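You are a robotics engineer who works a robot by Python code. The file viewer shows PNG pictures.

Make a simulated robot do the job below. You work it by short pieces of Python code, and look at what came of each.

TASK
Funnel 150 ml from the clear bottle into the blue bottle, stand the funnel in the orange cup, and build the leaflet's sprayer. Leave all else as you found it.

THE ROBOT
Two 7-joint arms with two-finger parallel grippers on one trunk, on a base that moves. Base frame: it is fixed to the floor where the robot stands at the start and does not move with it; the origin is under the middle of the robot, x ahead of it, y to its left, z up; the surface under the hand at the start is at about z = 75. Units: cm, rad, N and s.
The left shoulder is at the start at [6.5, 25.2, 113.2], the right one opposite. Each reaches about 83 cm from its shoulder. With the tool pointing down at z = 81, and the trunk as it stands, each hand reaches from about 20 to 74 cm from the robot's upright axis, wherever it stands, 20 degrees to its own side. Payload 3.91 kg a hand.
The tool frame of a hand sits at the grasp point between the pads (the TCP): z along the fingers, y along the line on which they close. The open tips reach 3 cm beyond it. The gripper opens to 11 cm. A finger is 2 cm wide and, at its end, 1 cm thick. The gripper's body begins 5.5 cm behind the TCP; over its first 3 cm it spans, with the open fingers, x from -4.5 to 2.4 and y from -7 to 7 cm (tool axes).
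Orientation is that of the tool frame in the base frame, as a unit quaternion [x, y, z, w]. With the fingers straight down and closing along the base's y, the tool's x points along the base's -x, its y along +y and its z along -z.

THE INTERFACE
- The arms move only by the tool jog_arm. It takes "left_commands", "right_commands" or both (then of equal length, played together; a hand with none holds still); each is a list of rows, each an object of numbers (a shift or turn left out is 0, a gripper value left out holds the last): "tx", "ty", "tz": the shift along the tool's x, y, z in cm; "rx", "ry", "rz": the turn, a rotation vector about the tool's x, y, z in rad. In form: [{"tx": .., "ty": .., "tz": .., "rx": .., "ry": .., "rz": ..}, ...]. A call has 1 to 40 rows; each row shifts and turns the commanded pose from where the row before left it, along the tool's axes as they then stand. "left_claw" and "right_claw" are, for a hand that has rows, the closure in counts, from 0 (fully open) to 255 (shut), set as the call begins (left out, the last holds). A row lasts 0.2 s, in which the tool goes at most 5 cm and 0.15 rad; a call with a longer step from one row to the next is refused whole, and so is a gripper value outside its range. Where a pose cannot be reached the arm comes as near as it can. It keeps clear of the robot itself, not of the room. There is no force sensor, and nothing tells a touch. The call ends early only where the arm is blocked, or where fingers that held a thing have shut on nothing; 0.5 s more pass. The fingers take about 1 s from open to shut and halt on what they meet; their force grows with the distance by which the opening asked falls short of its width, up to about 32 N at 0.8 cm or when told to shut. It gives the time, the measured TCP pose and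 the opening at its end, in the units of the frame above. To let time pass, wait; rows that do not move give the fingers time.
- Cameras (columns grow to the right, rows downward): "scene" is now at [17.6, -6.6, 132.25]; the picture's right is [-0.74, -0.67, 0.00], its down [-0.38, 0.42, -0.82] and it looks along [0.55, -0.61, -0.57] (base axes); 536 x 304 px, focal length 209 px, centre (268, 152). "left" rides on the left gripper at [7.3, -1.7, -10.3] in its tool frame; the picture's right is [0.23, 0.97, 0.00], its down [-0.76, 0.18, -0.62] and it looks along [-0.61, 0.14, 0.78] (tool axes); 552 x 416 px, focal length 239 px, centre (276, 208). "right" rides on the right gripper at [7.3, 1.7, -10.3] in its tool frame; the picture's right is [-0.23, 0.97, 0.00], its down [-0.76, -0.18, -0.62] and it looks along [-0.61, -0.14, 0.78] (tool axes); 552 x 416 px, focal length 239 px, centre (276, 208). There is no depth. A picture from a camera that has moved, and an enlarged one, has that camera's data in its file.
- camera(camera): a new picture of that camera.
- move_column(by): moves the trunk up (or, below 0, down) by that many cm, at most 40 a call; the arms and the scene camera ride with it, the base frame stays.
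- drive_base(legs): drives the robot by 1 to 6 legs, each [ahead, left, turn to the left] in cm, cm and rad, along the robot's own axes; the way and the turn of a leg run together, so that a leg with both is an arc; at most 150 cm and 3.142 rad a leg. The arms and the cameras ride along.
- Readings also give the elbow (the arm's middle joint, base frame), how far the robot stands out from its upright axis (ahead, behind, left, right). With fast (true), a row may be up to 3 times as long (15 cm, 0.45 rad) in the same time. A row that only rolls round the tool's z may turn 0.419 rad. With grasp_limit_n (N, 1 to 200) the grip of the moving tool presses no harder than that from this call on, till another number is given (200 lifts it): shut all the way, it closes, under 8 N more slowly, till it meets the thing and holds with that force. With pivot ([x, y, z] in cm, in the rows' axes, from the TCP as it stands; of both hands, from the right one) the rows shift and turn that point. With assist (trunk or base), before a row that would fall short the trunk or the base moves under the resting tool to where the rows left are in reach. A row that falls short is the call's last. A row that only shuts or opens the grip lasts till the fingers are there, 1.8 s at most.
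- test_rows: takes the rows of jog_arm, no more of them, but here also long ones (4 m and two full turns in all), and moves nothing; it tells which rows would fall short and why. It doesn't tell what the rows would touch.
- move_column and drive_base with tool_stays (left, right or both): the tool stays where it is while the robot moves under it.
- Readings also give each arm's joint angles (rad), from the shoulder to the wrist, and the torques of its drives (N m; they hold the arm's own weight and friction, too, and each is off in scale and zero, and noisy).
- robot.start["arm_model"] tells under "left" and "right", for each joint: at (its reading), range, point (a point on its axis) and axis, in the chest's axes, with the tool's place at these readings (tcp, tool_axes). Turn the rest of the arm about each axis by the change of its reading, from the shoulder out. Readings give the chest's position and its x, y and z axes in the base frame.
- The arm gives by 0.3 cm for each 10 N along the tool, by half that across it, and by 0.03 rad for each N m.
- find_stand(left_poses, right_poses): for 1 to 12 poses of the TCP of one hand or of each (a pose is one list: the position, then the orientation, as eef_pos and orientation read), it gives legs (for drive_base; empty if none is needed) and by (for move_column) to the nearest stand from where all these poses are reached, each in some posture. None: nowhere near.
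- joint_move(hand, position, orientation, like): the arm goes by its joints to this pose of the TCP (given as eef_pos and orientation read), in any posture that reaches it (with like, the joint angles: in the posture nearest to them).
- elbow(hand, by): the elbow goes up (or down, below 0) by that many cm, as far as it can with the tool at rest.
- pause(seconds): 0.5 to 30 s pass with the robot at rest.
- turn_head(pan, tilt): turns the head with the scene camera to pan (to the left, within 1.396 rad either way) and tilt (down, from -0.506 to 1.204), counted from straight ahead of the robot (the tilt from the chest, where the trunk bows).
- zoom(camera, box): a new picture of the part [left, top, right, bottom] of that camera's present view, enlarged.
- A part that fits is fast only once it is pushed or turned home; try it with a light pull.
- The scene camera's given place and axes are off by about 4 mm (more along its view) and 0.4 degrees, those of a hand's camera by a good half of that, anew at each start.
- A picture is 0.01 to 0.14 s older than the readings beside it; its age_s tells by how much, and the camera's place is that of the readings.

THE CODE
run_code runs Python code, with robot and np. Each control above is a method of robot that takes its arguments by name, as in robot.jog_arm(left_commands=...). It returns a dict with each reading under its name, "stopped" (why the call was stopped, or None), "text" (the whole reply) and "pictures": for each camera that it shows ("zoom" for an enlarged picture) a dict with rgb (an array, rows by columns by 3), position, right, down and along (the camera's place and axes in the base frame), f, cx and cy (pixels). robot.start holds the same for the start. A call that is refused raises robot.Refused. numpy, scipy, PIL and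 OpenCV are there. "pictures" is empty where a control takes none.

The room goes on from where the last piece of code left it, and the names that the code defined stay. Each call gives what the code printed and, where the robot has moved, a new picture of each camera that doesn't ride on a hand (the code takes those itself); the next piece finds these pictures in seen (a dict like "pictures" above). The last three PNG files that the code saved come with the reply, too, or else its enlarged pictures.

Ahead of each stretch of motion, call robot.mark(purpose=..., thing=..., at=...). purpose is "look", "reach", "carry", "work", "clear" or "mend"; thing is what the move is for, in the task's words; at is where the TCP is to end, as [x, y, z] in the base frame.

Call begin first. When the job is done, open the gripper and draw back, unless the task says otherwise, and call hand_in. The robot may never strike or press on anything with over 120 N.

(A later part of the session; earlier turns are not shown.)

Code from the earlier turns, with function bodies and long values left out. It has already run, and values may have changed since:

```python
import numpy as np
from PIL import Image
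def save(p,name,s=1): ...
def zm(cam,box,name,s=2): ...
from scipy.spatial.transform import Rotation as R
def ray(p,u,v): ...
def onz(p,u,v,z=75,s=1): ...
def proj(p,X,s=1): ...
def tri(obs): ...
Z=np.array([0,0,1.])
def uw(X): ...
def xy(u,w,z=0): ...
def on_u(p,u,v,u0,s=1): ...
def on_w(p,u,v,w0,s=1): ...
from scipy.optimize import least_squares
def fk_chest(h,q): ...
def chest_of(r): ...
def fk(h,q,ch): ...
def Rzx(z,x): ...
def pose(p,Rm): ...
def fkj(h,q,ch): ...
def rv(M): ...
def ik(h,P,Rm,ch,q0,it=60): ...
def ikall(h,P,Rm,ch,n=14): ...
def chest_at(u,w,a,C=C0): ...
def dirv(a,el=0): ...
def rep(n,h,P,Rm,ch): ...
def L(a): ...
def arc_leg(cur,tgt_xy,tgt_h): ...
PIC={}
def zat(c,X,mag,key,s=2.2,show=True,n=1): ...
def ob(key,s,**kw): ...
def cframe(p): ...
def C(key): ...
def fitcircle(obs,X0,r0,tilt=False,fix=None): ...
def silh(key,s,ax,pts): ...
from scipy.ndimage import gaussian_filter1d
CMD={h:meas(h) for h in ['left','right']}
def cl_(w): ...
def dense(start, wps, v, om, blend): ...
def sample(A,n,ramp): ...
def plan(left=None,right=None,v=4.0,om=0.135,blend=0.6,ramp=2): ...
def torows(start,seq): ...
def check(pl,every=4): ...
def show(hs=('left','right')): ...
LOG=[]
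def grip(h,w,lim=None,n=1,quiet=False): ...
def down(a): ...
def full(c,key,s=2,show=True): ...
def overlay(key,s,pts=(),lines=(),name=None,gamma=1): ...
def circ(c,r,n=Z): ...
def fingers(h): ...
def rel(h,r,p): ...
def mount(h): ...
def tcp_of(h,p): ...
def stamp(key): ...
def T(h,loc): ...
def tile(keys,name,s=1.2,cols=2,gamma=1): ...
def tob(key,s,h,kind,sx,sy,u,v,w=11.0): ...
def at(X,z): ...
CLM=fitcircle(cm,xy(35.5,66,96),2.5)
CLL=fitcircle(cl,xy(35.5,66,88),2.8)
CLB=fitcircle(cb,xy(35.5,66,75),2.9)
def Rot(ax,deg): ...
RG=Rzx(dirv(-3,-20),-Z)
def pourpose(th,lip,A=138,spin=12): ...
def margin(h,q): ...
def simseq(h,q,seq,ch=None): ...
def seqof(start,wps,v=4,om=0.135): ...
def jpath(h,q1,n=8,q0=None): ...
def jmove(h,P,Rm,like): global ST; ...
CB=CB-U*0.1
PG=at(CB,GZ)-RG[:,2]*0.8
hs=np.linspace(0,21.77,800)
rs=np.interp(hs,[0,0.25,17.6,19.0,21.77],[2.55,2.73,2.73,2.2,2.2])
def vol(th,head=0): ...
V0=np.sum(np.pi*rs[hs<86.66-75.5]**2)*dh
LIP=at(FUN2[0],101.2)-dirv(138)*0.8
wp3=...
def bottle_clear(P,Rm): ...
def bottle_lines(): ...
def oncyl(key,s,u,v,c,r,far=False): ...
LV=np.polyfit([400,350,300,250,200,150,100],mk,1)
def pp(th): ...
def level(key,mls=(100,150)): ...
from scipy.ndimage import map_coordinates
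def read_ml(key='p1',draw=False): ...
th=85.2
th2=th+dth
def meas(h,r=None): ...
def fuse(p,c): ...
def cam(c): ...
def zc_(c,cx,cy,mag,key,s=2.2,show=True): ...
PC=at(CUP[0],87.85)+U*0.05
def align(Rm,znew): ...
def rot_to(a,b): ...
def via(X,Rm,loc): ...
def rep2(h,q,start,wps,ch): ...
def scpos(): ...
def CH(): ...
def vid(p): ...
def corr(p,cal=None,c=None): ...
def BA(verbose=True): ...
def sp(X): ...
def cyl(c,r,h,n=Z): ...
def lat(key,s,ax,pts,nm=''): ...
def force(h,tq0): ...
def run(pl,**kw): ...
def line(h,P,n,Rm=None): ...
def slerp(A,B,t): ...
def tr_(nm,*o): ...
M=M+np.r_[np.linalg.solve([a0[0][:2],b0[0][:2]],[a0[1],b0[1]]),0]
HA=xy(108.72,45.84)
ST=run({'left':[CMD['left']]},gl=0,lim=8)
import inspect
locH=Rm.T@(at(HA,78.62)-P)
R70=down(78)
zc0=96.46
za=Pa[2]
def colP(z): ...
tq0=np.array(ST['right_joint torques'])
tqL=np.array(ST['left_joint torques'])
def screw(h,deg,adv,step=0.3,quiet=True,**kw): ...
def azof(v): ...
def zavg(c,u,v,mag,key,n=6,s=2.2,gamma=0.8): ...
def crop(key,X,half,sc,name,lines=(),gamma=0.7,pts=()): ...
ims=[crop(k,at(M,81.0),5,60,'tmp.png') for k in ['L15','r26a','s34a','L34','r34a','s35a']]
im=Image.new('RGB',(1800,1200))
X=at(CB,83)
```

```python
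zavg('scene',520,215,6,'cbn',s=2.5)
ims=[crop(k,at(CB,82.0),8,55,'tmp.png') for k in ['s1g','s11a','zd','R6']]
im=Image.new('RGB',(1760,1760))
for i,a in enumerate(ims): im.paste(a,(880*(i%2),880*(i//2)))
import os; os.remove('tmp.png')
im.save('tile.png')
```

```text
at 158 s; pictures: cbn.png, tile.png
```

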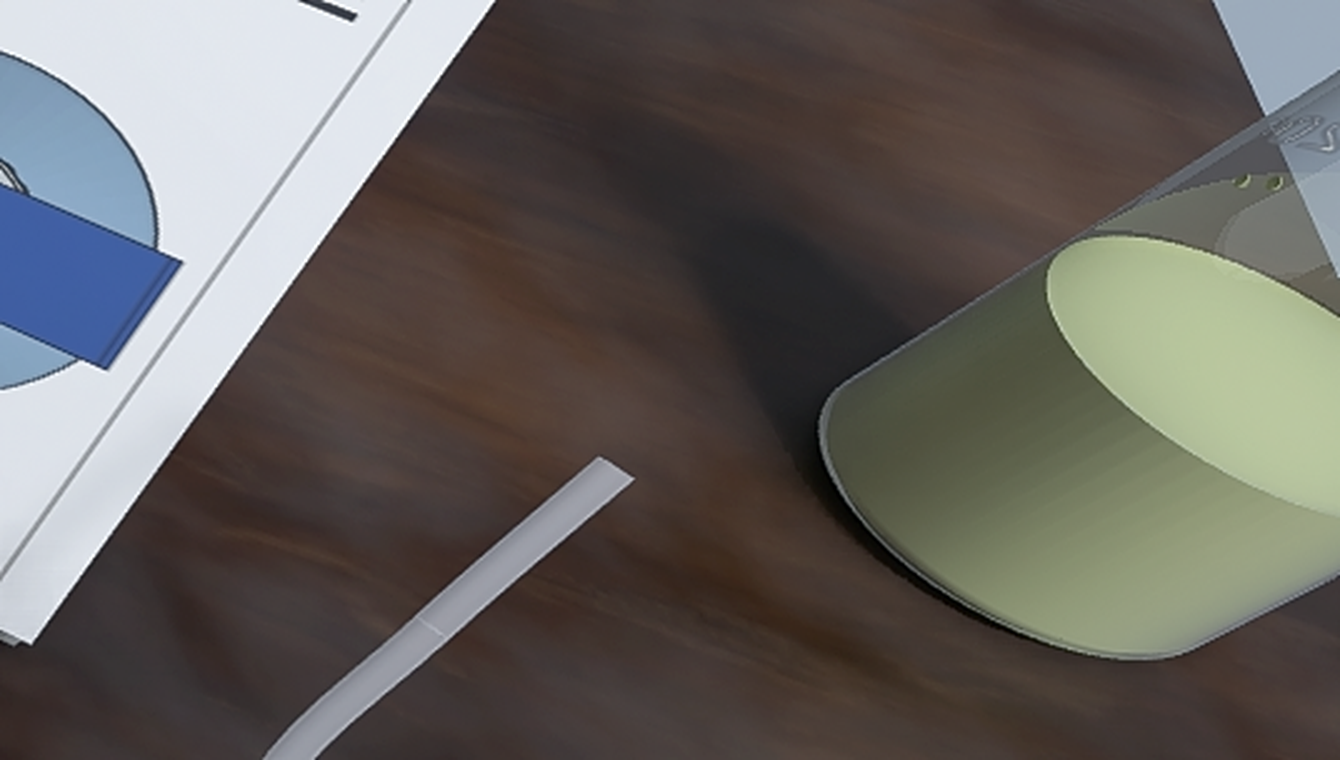

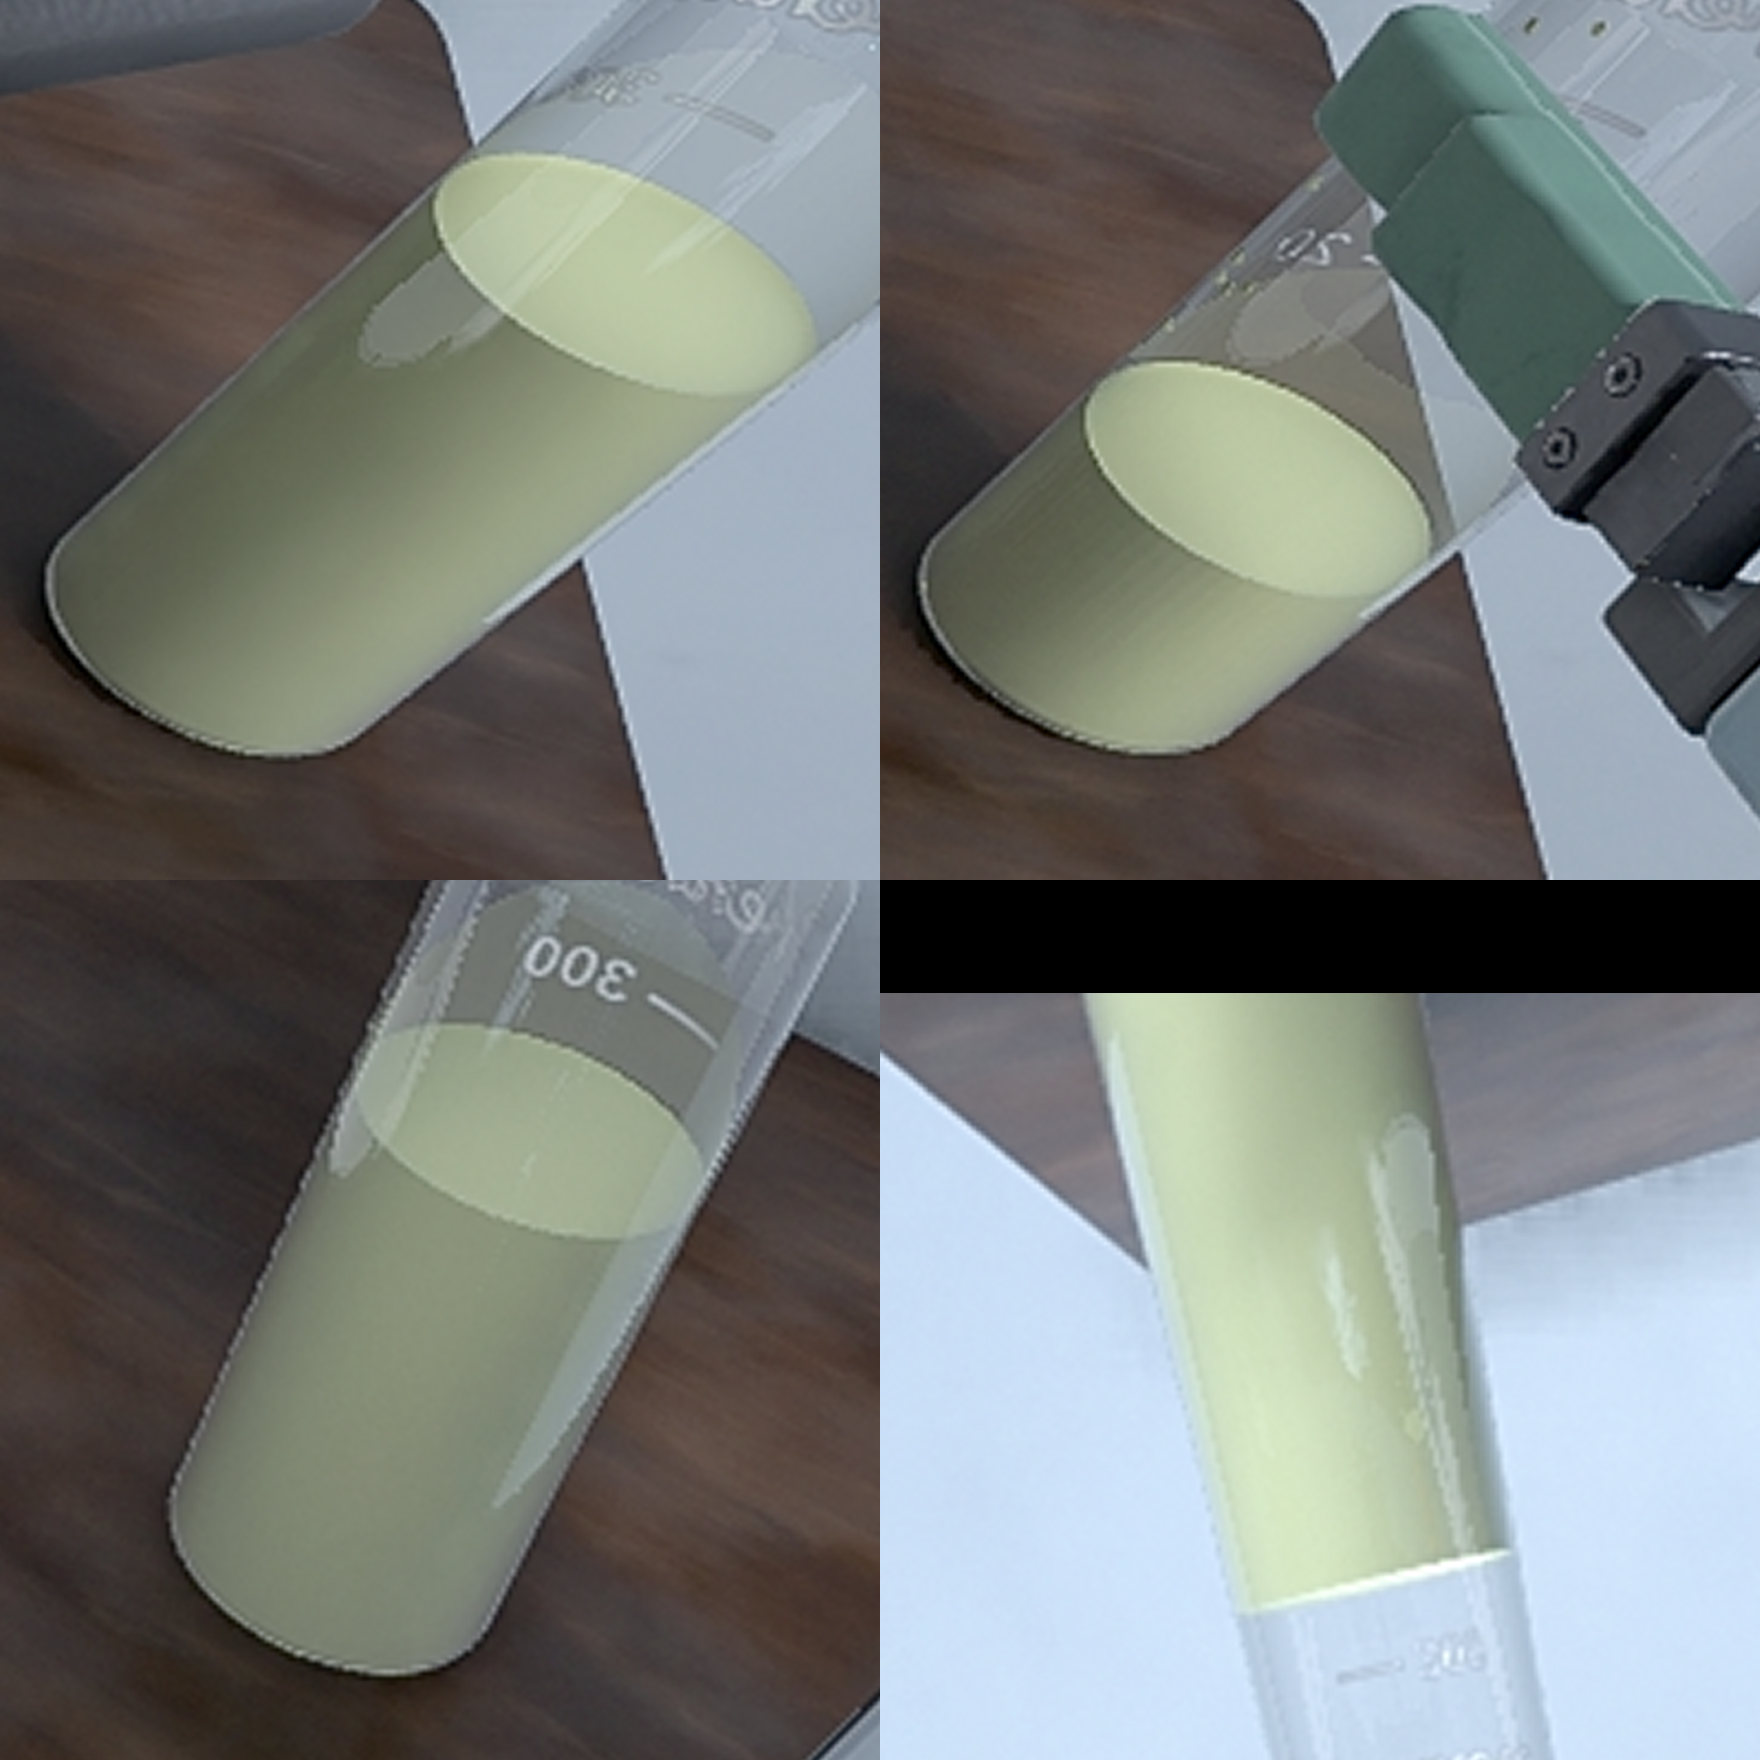

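```python
def cropmap(key,X,half,sc):
    q=C(key); u,v=proj(q,X); d=X-np.array(q['position']); k=q['f']/(d@np.array(q['along'])); s=sc/k
    return lambda x,y:(u-half*k+x/s,v-half*k+y/s)
def edgefit(key,c0,r0,free=('x','y','z'),rngpx=4,it=3,chan=lambda a:a.sum(-1),amask=None):
    q=C(key); a=chan(q['rgb'].astype(float)); c=np.array(c0,float); r=r0
    for k in range(it):
        pts=[]; cc=np.array(proj(q,c))
        for t in np.linspace(0,2*np.pi,90,endpoint=False):
            e=np.array([np.cos(t),np.sin(t),0]); 
            if amask is not None and not amask(e): continue
            p0=np.array(proj(q,c+r*e)); tg=np.array(proj(q,c+r*np.array([np.cos(t+.01),np.sin(t+.01),0])))-p0; nn=np.array([tg[1],-tg[0]]); nn/=np.linalg.norm(nn); nn*=np.sign(nn@(p0-cc))
            s=np.linspace(-rngpx,rngpx,81); uv=p0+s[:,None]*nn
            if uv.min()<1 or uv[:,0].max()>a.shape[1]-1 or uv[:,1].max()>a.shape[0]-1: continue
            g=gaussian_filter1d(map_coordinates(a,[uv[:,1]-.5,uv[:,0]-.5],order=1),5,order=1); j=np.argmin(g)
            if 3<j<77: pts.append(uv[j])
        rays=[ray(q,*x) for x in pts]
        def unpack(x):
            d=dict(x=c[0],y=c[1],z=c[2],r=r); d.update(zip(free,x)); return np.array([d['x'],d['y'],d['z']]),d['r']
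        def res(x):
            cc_,r_=unpack(x); return [np.linalg.norm((o+d*(cc_[2]-o[2])/d[2]-cc_)[:2])-r_ for o,d in rays]
        d=dict(x=c[0],y=c[1],z=c[2],r=r); so=least_squares(res,[d[f] for f in free],loss='soft_l1',f_scale=0.03); c,r=unpack(so.x)
    return c,r,np.median(np.abs(so.fun)),len(pts)
gch=lambda a:a[...,0]+2*a[...,1]-2*a[...,2]
for key,z in [('s1g',86.7),('zd',86.7),('s11a',80.6),('cbn',80.4)]:
    for free in [('x','y','z'),('z','r')]:
        c,r_,e,n=edgefit(key,at(CB,z),2.73,free,rngpx=6,chan=gch); print(key,free,uw(c),round(r_,3),round(e,3),n)
```

```text
s1g ('x', 'y', 'z') [35.38 64.86 86.57] 2.73 0.011 90
s1g ('z', 'r') [35.34 64.7  86.63] 2.739 0.077 90
zd ('x', 'y', 'z') [35.32 64.49 86.84] 2.73 0.019 90
zd ('z', 'r') [35.34 64.7  86.69] 2.737 0.036 90
s11a ('x', 'y', 'z') [35.67 64.58 80.84] 2.73 0.017 90
s11a ('z', 'r') [35.34 64.7  80.62] 2.777 0.144 90
cbn ('x', 'y', 'z') [35.62 64.81 80.69] 2.73 0.007 56
cbn ('z', 'r') [35.34 64.7  80.67] 2.903 0.095 52
at 158 s; pictures: none, as the robot has not moved
```

```python
RES={}
for key,z in [('s1g',86.7),('zd',86.7),('s11a',80.6),('cbn',80.6)]:
    o=np.array(C(key)['position']); f=(o-CB)*[1,1,0]; f/=np.linalg.norm(f)
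    b,_,e,n=edgefit(key,at(CB,75.55),2.70,('x','y'),rngpx=4 if key!='cbn' else 9,chan=gch,amask=lambda e:e@f>0.25)
    c,r_,e2,n2=edgefit(key,at(b,z),2.73,('z','r'),rngpx=6,chan=gch); print(key,'foot',uw(b),round(e,3),n,'level',round(c[2],3),round(r_,3),round(e2,3)); RES[key]=c
overlay('zd',2.5,lines=[circ(at(RES['zd'],z),2.85)[k:k+2] for z in (84,88.3,92.6) for k in range(0,48,3)],gamma=0.8)
overlay('s1g',2.5,lines=[circ(at(RES['s1g'],z),2.85)[k:k+2] for z in (84,88.3,92.6) for k in range(0,48,3)],gamma=0.8)
overlay('s11a',2.5,lines=[circ(at(RES['s11a'],z),2.85)[k:k+2] for z in (84,88.3,92.6) for k in range(0,48,3)],gamma=0.8)
```

```text
s1g foot [35.52 64.66 75.55] 0.016 37 level 86.728 2.719 0.016
zd foot [35.36 64.62 75.55] 0.012 38 level 86.742 2.735 0.019
s11a foot [35.64 64.67 75.55] 0.02 37 level 80.774 2.728 0.017
cbn foot [35.69 64.74 75.55] 0.02 38 level 80.751 2.72 0.008
at 158 s; pictures: zd.png, s1g.png, s11a.png
```

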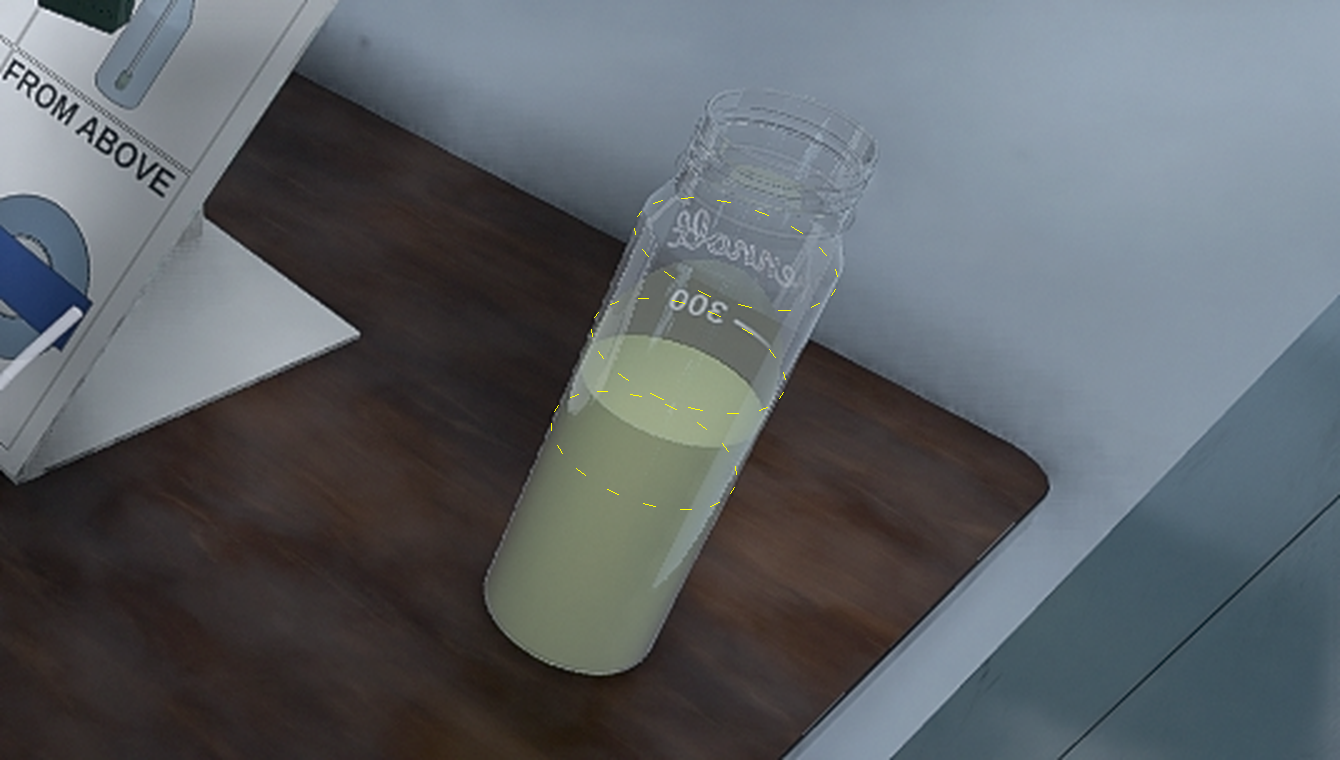

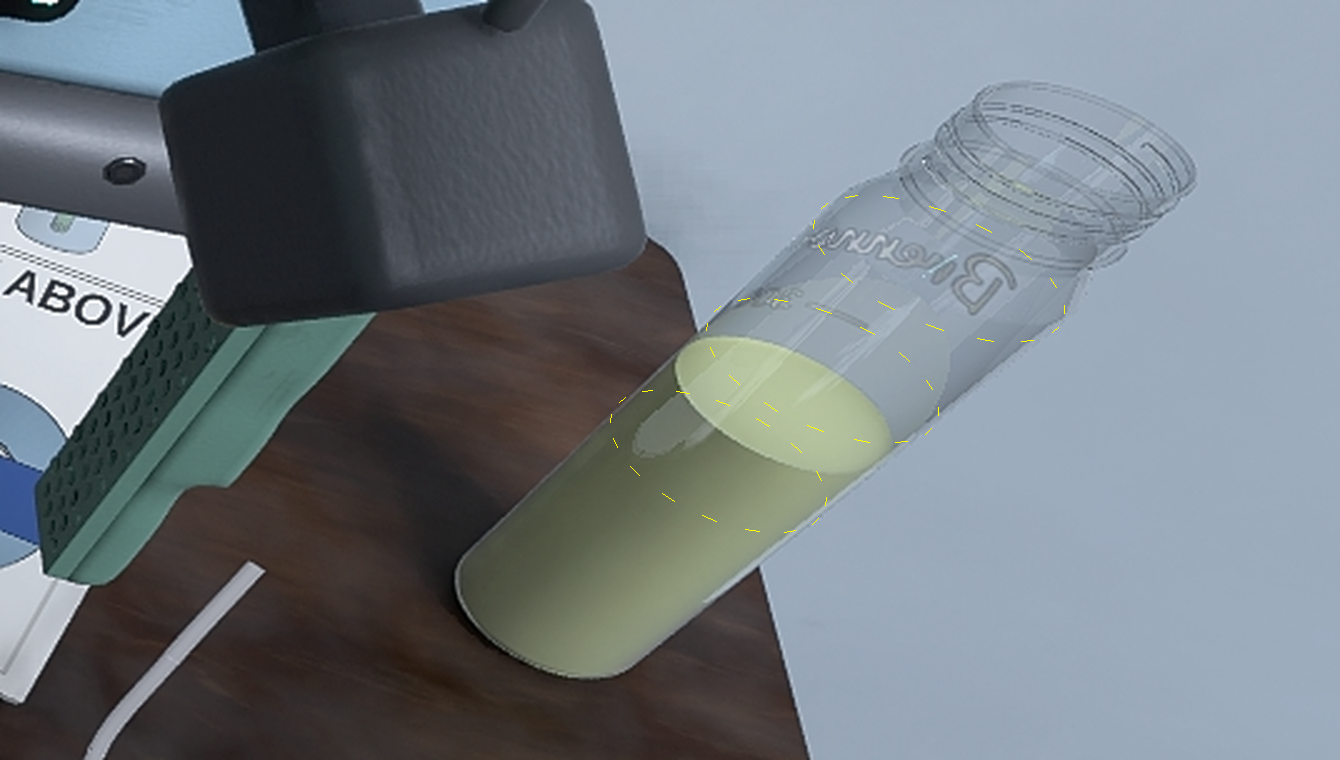

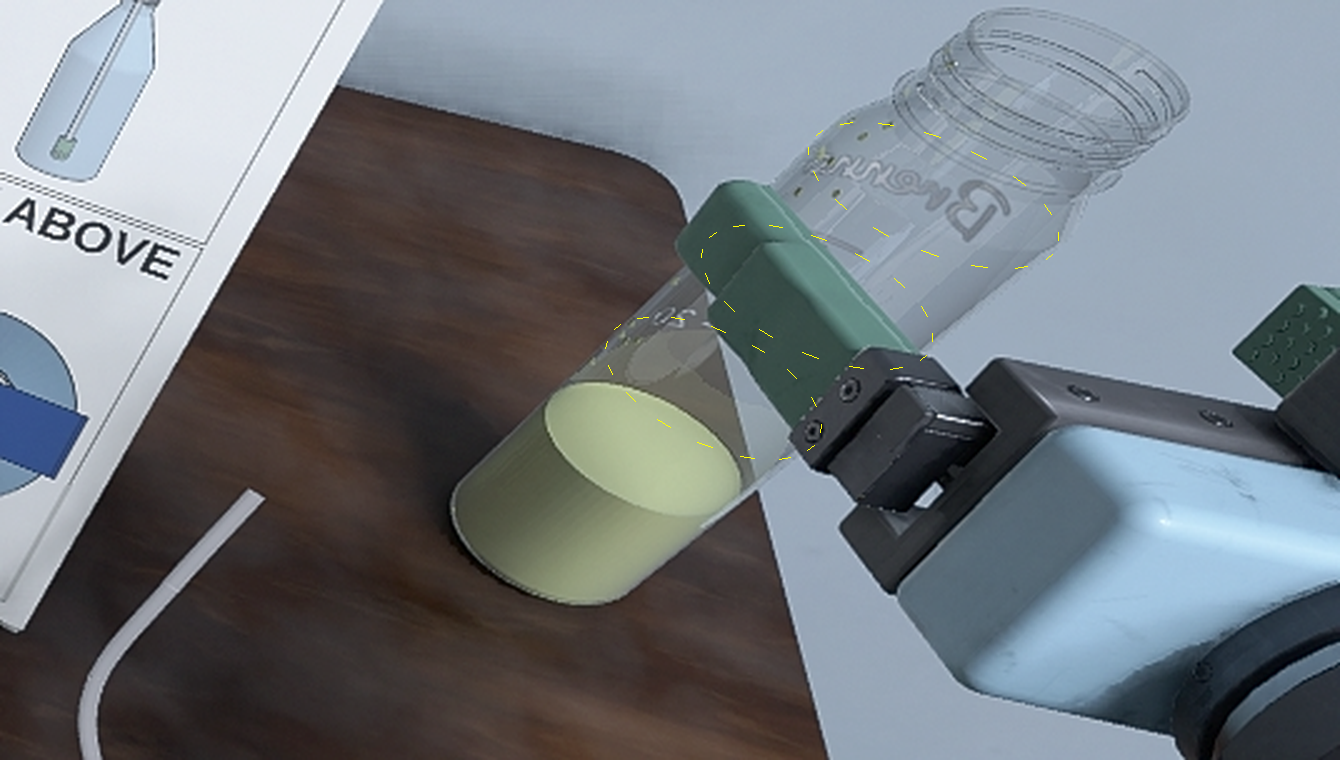

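```python
robot.mark(purpose='mend',thing='spray head (taken off again to top up the blue bottle)',at=L(colP(94.2)))
P0,R0_=CMD['right']; a=np.radians(-320); n=20
t=np.arange(n)+.5; w=np.minimum(1,np.minimum(t,n-t)/1.0); s=np.cumsum(w)/w.sum()
seq=[(P0+Z*(0.08*min(1,x*5)+0.40*x),R0_@R.from_rotvec([0,0,a*x]).as_matrix()) for x in s]
r=run({'right':seq},quiet=True)
print(uw(T('right',locH)),'cmd',CMD['right'][0][2]-za+zc0,'F',force('right',tq0),'FL',force('left',tqL)); show()
zat('scene',at(M,95.5),6,'s7',2.5,n=3); zavg('left',292,100,4,'lv3')
```

```text
[94.07 44.38 94.1 ] cmd 94.12 F [-0.18  0.    0.24] FL [-0.2   1.13 -0.12]
left tcp [94.58 42.48 84.32] err [-0.08  0.   -0.03] rot [0.08 0.19 0.  ] grip 7.08 el [108.  -4.  86.] q [ 1.04  0.05 -0.99  1.57  0.44 -0.65  0.07] tq [13.17, -6.56, 5.01, 7.05, -0.17, 0.72, 0.01]
right tcp [ 94.03  44.39 101.64] err [-0.1   0.09 -0.06] rot [-0.09 -0.15 -0.07] grip 1.67 el [ 64.  47. 117.] q [ 2.19  0.63 -1.55  1.66  1.7  -1.67 -2.74] tq [18.03, 0.26, 8.57, -0.62, 0.09, 0.12, 0.13]
at 163 s; pictures: scene, s7.png, lv3.png
```

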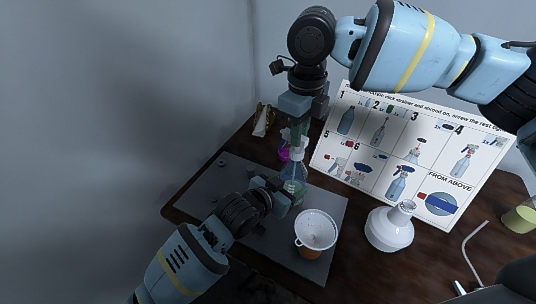

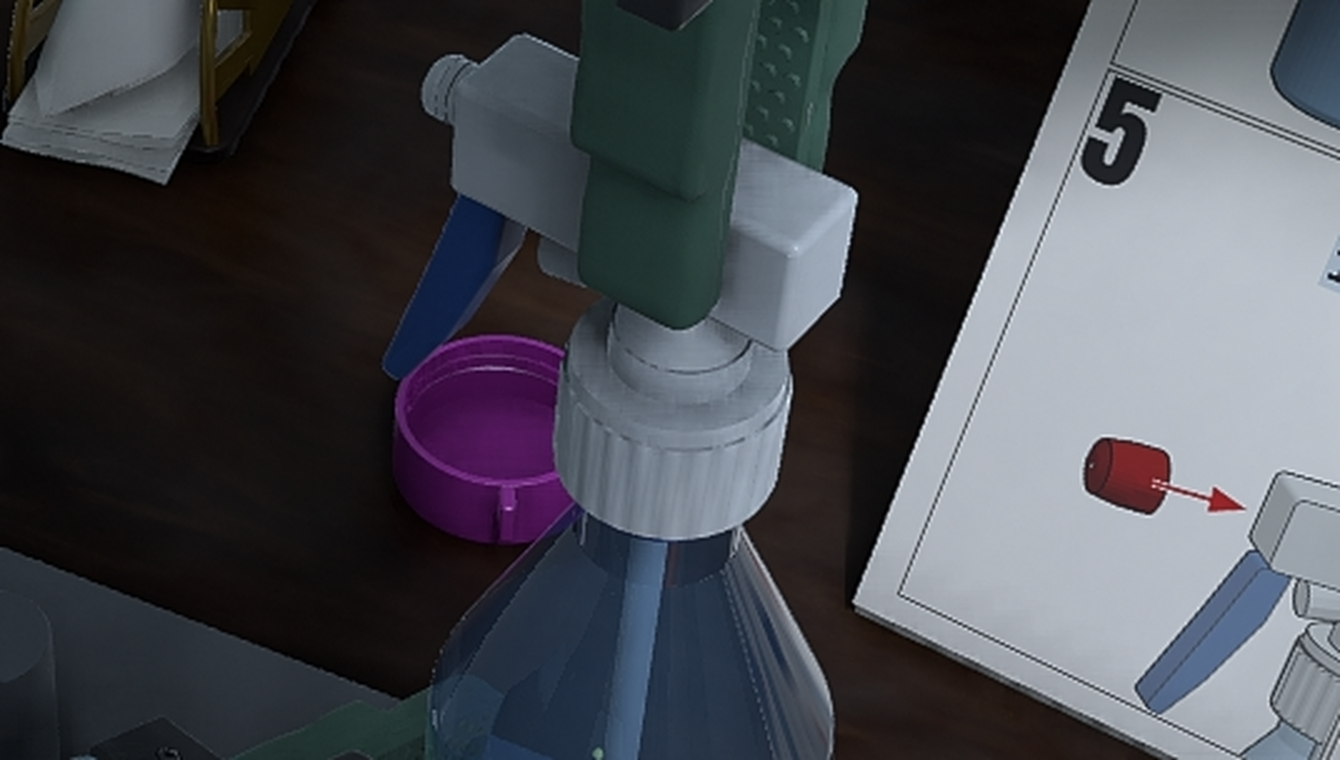

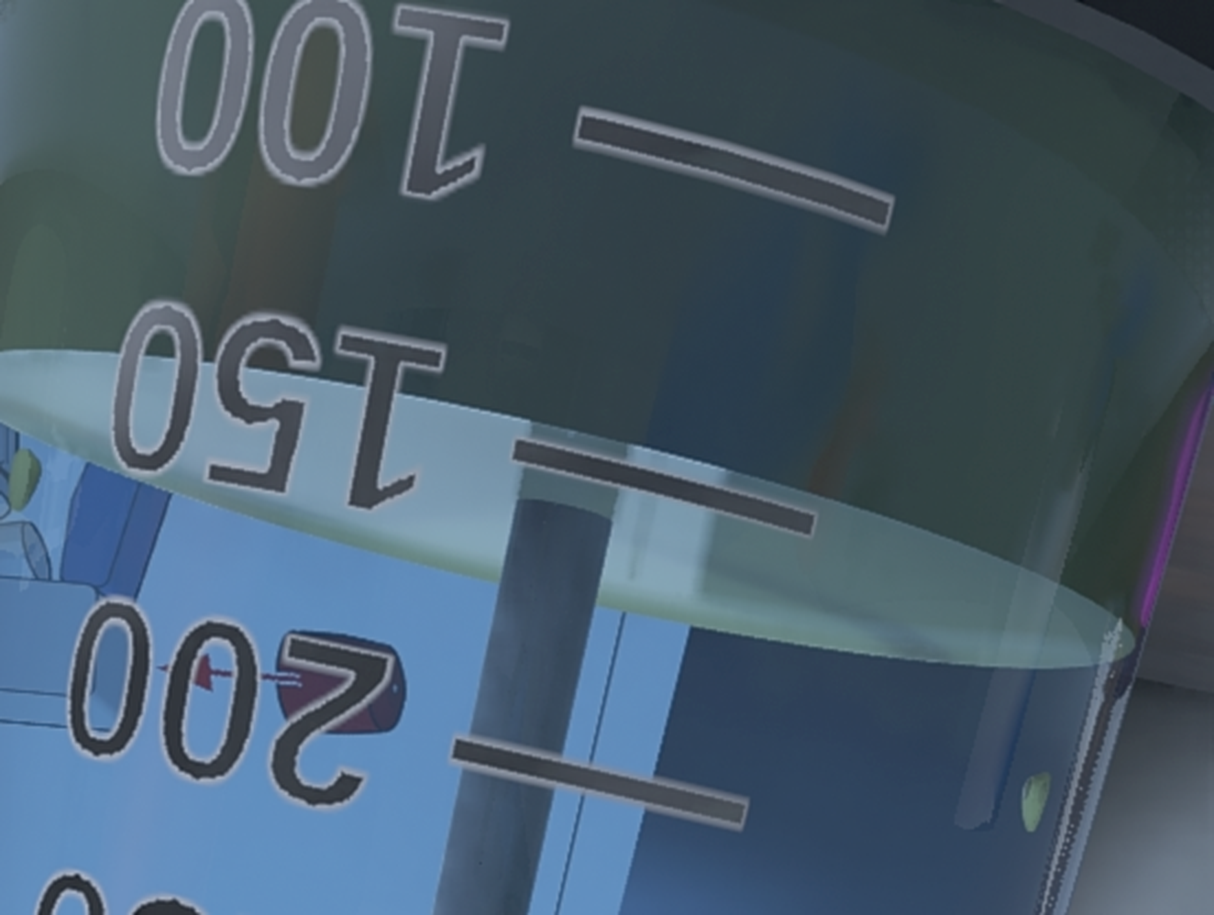

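```python
robot.mark(purpose='mend',thing='spray head (back to its post)',at=L(colP(97.0)))
r=run({'right':line('right',colP(94.7),2)},quiet=True); F_=force('right',tq0); print(uw(T('right',locH)),F_)
if F_[2]>-3:
    r=run({'right':line('right',colP(97.2),3)},quiet=True); print(uw(T('right',locH)),force('right',tq0))
zat('scene',at(M,96.5),6,'s8',2.5,n=3)
print(list(LOG[0].keys()))
def azel(v): q=uw(v); return int(round(np.degrees(np.arctan2(q[0],q[1])))),int(round(np.degrees(np.arcsin(np.clip(q[2],-1,1)))))
wk=[k for k in LOG[0] if 'left' in k and ('grip' in k or 'open' in k or 'claw' in k or 'width' in k)]; print(wk)
for i,g in enumerate(LOG[:34]):
    s='%d t%.0f '%(i,g['time_s'])
    for h in ['left','right']:
        Rq=R.from_quat(g[h+'_orientation']).as_matrix(); s+=' | %s z%s x%s w%s'%(uw(np.array(g[h+'_eef_pos'])).round(2),azel(Rq[:,2]),azel(Rq[:,0]),g[wk[0].replace('left',h)])
    print(s)
```

```text
[94.09 44.33 94.69] [ 0.6   0.32 -1.15]
[94.19 44.34 97.19] [ 0.52  0.18 -0.7 ]
['stopped', 'text', 'time_s', 'left_eef_pos', 'left_orientation', 'left_grip_width', 'left_joint angles', 'left_joint torques', 'left_elbow', 'right_eef_pos', 'right_orientation', 'right_grip_width', 'right_joint angles', 'right_joint torques', 'right_elbow', "left joints allow a turn about the tool's z of", 'trunk travel left (down, up)', 'robot x, y, heading', 'stands out', 'chest position', 'chest axes', 'head pan, tilt']
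['left_grip_width']
0 t10  | [67.41 44.47 96.51] z(140, -90) x(178, 0) w11.0 | [ 31.43  27.69 110.39] z(-36, -90) x(-174, 0) w10.99
1 t11  | [67.74 44.91 96.39] z(-130, -90) x(178, 0) w9.76 | [ 31.44  27.69 110.39] z(-36, -90) x(-174, 0) w10.99
2 t12  | [67.73 44.91 96.43] z(-85, -90) x(178, 0) w8.66 | [ 31.42  27.69 110.39] z(-36, -90) x(-174, 0) w10.99
3 t15  | [ 94.25  44.12 107.61] z(-34, -90) x(-170, 0) w8.53 | [ 31.42  27.7  110.39] z(-36, -90) x(-174, 0) w10.99
4 t17  | [ 94.15  44.22 100.26] z(-34, -90) x(-170, 0) w8.53 | [ 31.43  27.69 110.41] z(-36, -90) x(-174, 0) w10.99
5 t17  | [ 94.14  44.21 100.26] z(-34, -90) x(-170, 0) w11.0 | [ 31.43  27.69 110.39] z(-36, -90) x(-174, 0) w10.99
6 t19  | [108.    42.97 107.88] z(-34, -90) x(-170, 0) w11.0 | [ 31.42  27.7  110.39] z(-36, -90) x(-174, 0) w10.99
7 t24  | [108.02  43.01 107.86] z(-34, -90) x(-170, 0) w11.0 | [35.37 63.82 86.28] z(-3, -20) x(176, -70) w10.99
8 t26  | [108.03  43.01 107.85] z(-34, -90) x(-170, 0) w11.0 | [35.37 63.84 86.29] z(-3, -20) x(176, -70) w5.47
9 t32  | [108.03  43.04 107.83] z(-34, -90) x(-170, 0) w11.0 | [ 85.74  52.9  100.66] z(34, -18) x(-63, -18) w5.47
10 t38  | [108.04  43.04 107.83] z(-34, -90) x(-170, 0) w11.0 | [ 85.51  52.88 101.96] z(29, -14) x(-62, -3) w5.47
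11 t47  | [108.03  43.03 107.84] z(-34, -90) x(-170, 0) w11.0 | [ 85.71  52.98 102.43] z(29, -13) x(-62, -1) w5.46
12 t55  | [108.03  43.03 107.84] z(-34, -90) x(-170, 0) w11.0 | [ 85.73  52.98 102.57] z(28, -13) x(-62, 0) w5.45
13 t58  | [108.03  43.03 107.84] z(-34, -90) x(-170, 0) w11.0 | [ 85.88  52.87 100.54] z(34, -18) x(-63, -18) w5.45
14 t63  | [108.04  42.99 107.88] z(-34, -90) x(-170, 0) w11.0 | [35.55 63.89 86.23] z(-3, -20) x(177, -70) w5.45
15 t64  | [108.03  43.01 107.84] z(-34, -90) x(-170, 0) w11.0 | [35.59 63.82 86.13] z(-3, -20) x(177, -70) w9.99
16 t66  | [ 94.28  44.55 100.12] z(-34, -90) x(-170, 0) w11.0 | [40.18 50.89 99.01] z(6, -12) x(-173, -78) w9.99
17 t68  | [ 94.27  44.56 100.13] z(-34, -90) x(-170, 0) w8.49 | [40.18 50.92 98.99] z(6, -12) x(-174, -78) w9.99
18 t71  | [84.05 32.9  94.67] z(61, -90) x(-160, 0) w8.48 | [40.16 50.93 99.03] z(6, -12) x(-174, -78) w9.99
19 t73  | [84.19 32.84 87.81] z(61, -90) x(-160, 0) w8.48 | [40.16 50.92 99.05] z(6, -12) x(-174, -78) w9.99
20 t74  | [84.01 32.79 87.87] z(61, -90) x(-160, 0) w10.99 | [40.17 50.92 99.03] z(6, -12) x(-174, -78) w9.99
21 t78  | [98.   28.93 94.98] z(-165, -90) x(-162, 0) w10.99 | [ 50.29  49.54 114.86] z(89, -36) x(-91, -54) w9.99
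22 t89  | [120.5   31.84  79.31] z(18, -55) x(-162, -35) w5.59 | [ 92.5   52.   114.94] z(124, -36) x(-56, -54) w9.99
23 t91  | [120.41  31.9   79.25] z(18, -55) x(-162, -35) w1.29 | [ 92.5   52.01 114.93] z(124, -36) x(-56, -54) w9.99
24 t94  | [120.51  44.83  97.76] z(18, -55) x(-162, -35) w1.28 | [ 92.5   52.01 114.93] z(124, -36) x(-56, -54) w9.99
25 t95  | [120.4   45.06  96.78] z(18, -55) x(-162, -35) w1.28 | [ 92.5   52.01 114.93] z(124, -36) x(-56, -54) w9.99
26 t96  | [120.31  44.86  96.37] z(18, -55) x(-162, -35) w1.28 | [ 92.49  51.99 114.95] z(124, -36) x(-56, -54) w9.99
27 t97  | [120.22  44.99  96.3 ] z(18, -55) x(-162, -35) w1.28 | [ 92.45  52.03 115.  ] z(124, -36) x(-56, -54) w9.99
28 t97  | [120.18  44.97  96.3 ] z(18, -55) x(-162, -35) w1.28 | [ 92.45  52.01 114.99] z(124, -36) x(-56, -54) w9.99
29 t98  | [120.23  44.96  96.29] z(18, -54) x(-162, -36) w1.28 | [ 92.41  51.99 115.01] z(124, -36) x(-56, -54) w9.99
30 t99  | [120.24  45.    96.28] z(18, -54) x(-162, -36) w1.29 | [ 92.24  51.92 114.97] z(124, -36) x(-56, -54) w9.99
31 t101  | [120.34  44.92 101.41] z(18, -55) x(-162, -35) w1.28 | [ 92.51  51.95 114.87] z(124, -36) x(-56, -54) w9.99
32 t105  | [110.64  38.15  99.04] z(-18, 23) x(-121, 28) w1.28 | [ 92.51  51.94 114.86] z(124, -36) x(-56, -54) w9.99
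33 t107  | [110.65  38.16  99.05] z(-17, 23) x(-120, 28) w1.28 | [ 96.1   49.22 111.8 ] z(125, -36) x(-55, -54) w2.81
at 164 s; pictures: scene, s8.png
```

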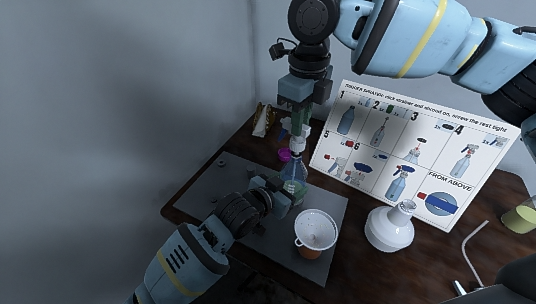

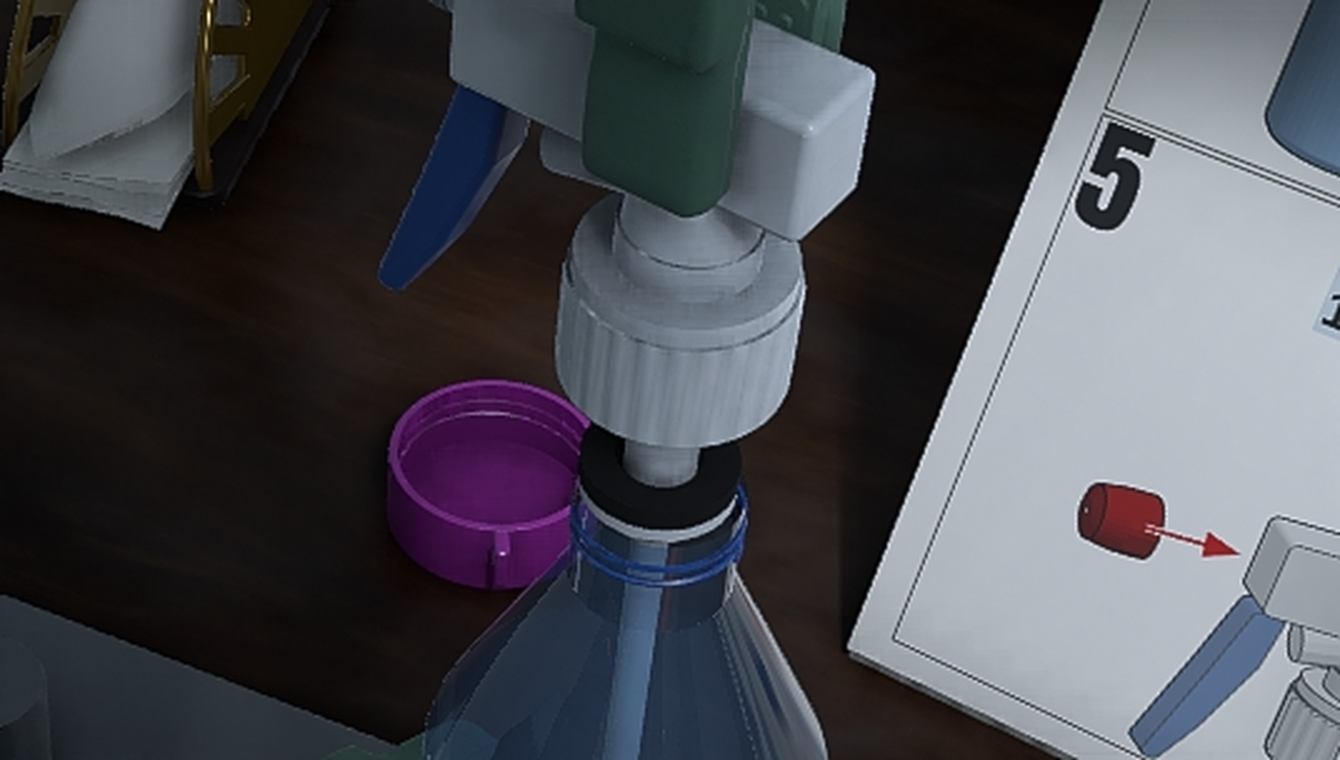

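```python
for nm in ['PG','AXT','MOT','LIP','GZ','PGm','ths','th','th2','qpre','PC','F2','FUN2','CUP']:
    v=globals()[nm]; print(nm,v, uw(v) if isinstance(v,np.ndarray) and v.shape==(3,) else '')
for nm in ['wp1','wp2','wp3','back']:
    v=globals()[nm]
    try: print(nm,[(uw(x[0]).round(1),azel(x[1][:,2]),azel(x[1][:,0])) for x in v][:8])
    except Exception as e: print(nm,v)
for i in [6,7,8,9,12,14,16]: print(i,LOG[i]['right_joint angles'],LOG[i]['robot x, y, heading'],LOG[i]['head pan, tilt'])
print(ST['robot x, y, heading'])
for t_ in [80,82,83,84,85,85.2,85.5,86,86.5]: print(t_,vol(t_),vol(t_,0.25))
```

```text
PG [ 21.23 -69.93  86.27] [35.38 63.95 86.27]
AXT [-0.94  0.   -0.34] [-0.92  0.19 -0.34]
MOT [-10.66   0.05  -3.  ] [-10.43   2.18  -3.  ]
LIP [ 82.18 -63.72 101.2 ] [ 93.68  45.15 101.2 ]
GZ 86.0 
PGm [ 21.38 -69.89  86.23] [35.51 63.88 86.23]
ths [66.6, 67.8, 69.4, 71, 72.6, 74, 75.2, 76.2, 77, 77.6, 78.1, 78.5, np.float64(78.8), np.float64(79.02941176470588), np.float64(79.25882352941176), np.float64(79.48823529411764), np.float64(79.71764705882353), np.float64(79.94705882352942), np.float64(80.17647058823529), np.float64(80.40588235294118), np.float64(80.63529411764706), np.float64(80.86470588235294), np.float64(81.09411764705882), np.float64(81.32352941176471), np.float64(81.55294117647058), np.float64(81.78235294117647), np.float64(82.01176470588236), np.float64(82.24117647058824), np.float64(82.47058823529412), np.float64(82.7)] 
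th 85.2 
th2 86.00952380952381 
qpre [ 1.15  1.14 -0.99  1.98 -0.05 -0.92  1.43] 
PC [ 75.44 -49.72  87.85] [84.16 32.86 87.85]
F2 [ 82.82 -63.25  98.64] [94.21 44.55 98.64]
FUN2 (array([ 82.82, -63.25,  98.64]), np.float64(4.703582352994881), array([-0.01,  0.02,  1.  ])) 
CUP (array([ 75.39, -49.71,  83.58]), np.float64(2.2599283546896682), array([0., 0., 1.])) 
wp1 [(array([36.2, 51. , 92.3]), (-3, -20), (177, -70)), (array([35.8, 57. , 87.8]), (-3, -20), (177, -70))]
wp2 [(array([35.5, 64. , 86.3]), (-3, -20), (177, -70))]
wp3 [(array([35.4, 64. , 93.3]), (-3, -20), (177, -70)), (array([ 45.,  58., 104.]), (8, -20), (-172, -70)), (array([ 66. ,  55.5, 106.5]), (26, -22), (-116, -62)), (array([ 84. ,  54.7, 101.6]), (42, -22), (-67, -38)), (array([ 85.7,  52.8, 100.8]), (34, -19), (-63, -18))]
back [(array([ 84. ,  54.7, 101.6]), (42, -22), (-67, -38)), (array([ 66. ,  55.5, 106.5]), (26, -22), (-116, -62)), (array([ 45.,  58., 104.]), (8, -20), (-172, -70)), (array([35.4, 64. , 93.3]), (-3, -20), (177, -70)), (array([35.4, 64. , 87.8]), (-3, -20), (177, -70)), (array([35.4, 64. , 86.3]), (-3, -20), (177, -70))]
6 [0.599, 1.888, 0.246, 2.173, 2.044, -1.681, 0.649] [68.73, -4.25, -1.674] [0.298, 0.848]
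7 [1.246, 0.853, -0.962, 1.45, -0.035, -0.654, 1.271] [68.73, -4.24, -1.674] [0.298, 0.848]
8 [1.246, 0.853, -0.962, 1.449, -0.035, -0.654, 1.271] [68.73, -4.25, -1.674] [0.298, 0.848]
9 [1.902, 0.138, -1.58, 1.497, 0.241, -0.909, 0.131] [68.73, -4.25, -1.674] [0.298, 0.848]
12 [1.976, 0.105, -1.682, 1.504, 0.12, -1.009, 0.003] [68.73, -4.25, -1.674] [0.298, 0.848]
14 [1.244, 0.85, -0.969, 1.447, -0.051, -0.654, 1.285] [68.73, -4.25, -1.674] [0.298, 0.848]
16 [1.143, 1.194, -0.876, 2.159, -0.044, -0.881, 1.361] [68.73, -4.25, -1.674] [0.298, 0.848]
[72.26, -8.25, -1.06]
80 218.2502343330553 244.22560597217344
82 174.59180987155935 200.7543146433917
83 152.69702201731053 178.61531479428783
84 131.07343249604224 156.54014121188658
85 109.94640934150107 134.75349419175066
85.2 105.80074561802812 130.45020228660402
85.5 99.64098781457336 124.03738271352506
86 89.54790645909972 113.47683691445869
86.5 79.69942071310169 103.1009722050408
at 164 s; pictures: none, as the robot has not moved
```

```python
ch=CH(); qR=np.array(ST['right_joint angles']); qL=np.array(ST['left_joint angles'])
CBn=xy(35.66,64.70,0); PGn=PG+xy(0.28,-0.03,0)
def WP(P,Rm): return (np.array(P,float),Rm)
for azf in [0,330,300,270,240,200]:
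    Rf=down(azf); print('AZ',azf)
    wps=[('overpost',via(at(HA,97),R70,locH)),('post',via(at(HA,78.62),R70,locH)),('up',WP(at(HA,104),down(30))),('mid',WP(xy(94,40,106),down(30+((azf-30+270)%360-270)/2))),('overcup',WP(at(PC,100),Rf)),('cup',WP(PC,Rf)),('up',WP(at(PC,108),Rf)),('overM',WP(at(M,108),Rf)),('M',WP(at(M,100.2),Rf)),('up',WP(at(M,108),Rf)),
     ('mid',WP(xy(62,48,108),slerp(Rf,RG,0.5))),('pre',WP(xy(38,52,96),RG)),('g',WP(PGn,RG))]+[('w%d'%i,w[:2]) for i,w in enumerate(wp3)]+[('pour',pourpose(86,LIP))]
    rep2('right',qR,CMD['right'],wps,ch)
```

```text
AZ 0
right start [ 2.23  0.62 -1.52  1.63  1.73 -1.72 -2.75]
   overpost FAIL 4 [ 2.22  0.2  -1.54  1.    1.68 -1.71 -2.97]
AZ 330
right start [ 2.23  0.62 -1.52  1.63  1.73 -1.72 -2.75]
   overpost FAIL 4 [ 2.22  0.2  -1.54  1.    1.68 -1.71 -2.97]
AZ 300
right start [ 2.23  0.62 -1.52  1.63  1.73 -1.72 -2.75]
   overpost FAIL 4 [ 2.22  0.2  -1.54  1.    1.68 -1.71 -2.97]
AZ 270
right start [ 2.23  0.62 -1.52  1.63  1.73 -1.72 -2.75]
   overpost FAIL 4 [ 2.22  0.2  -1.54  1.    1.68 -1.71 -2.97]
AZ 240
right start [ 2.23  0.62 -1.52  1.63  1.73 -1.72 -2.75]
   overpost FAIL 4 [ 2.22  0.2  -1.54  1.    1.68 -1.71 -2.97]
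AZ 200
right start [ 2.23  0.62 -1.52  1.63  1.73 -1.72 -2.75]
   overpost FAIL 4 [ 2.22  0.2  -1.54  1.    1.68 -1.71 -2.97]
at 164 s; pictures: none, as the robot has not moved
```

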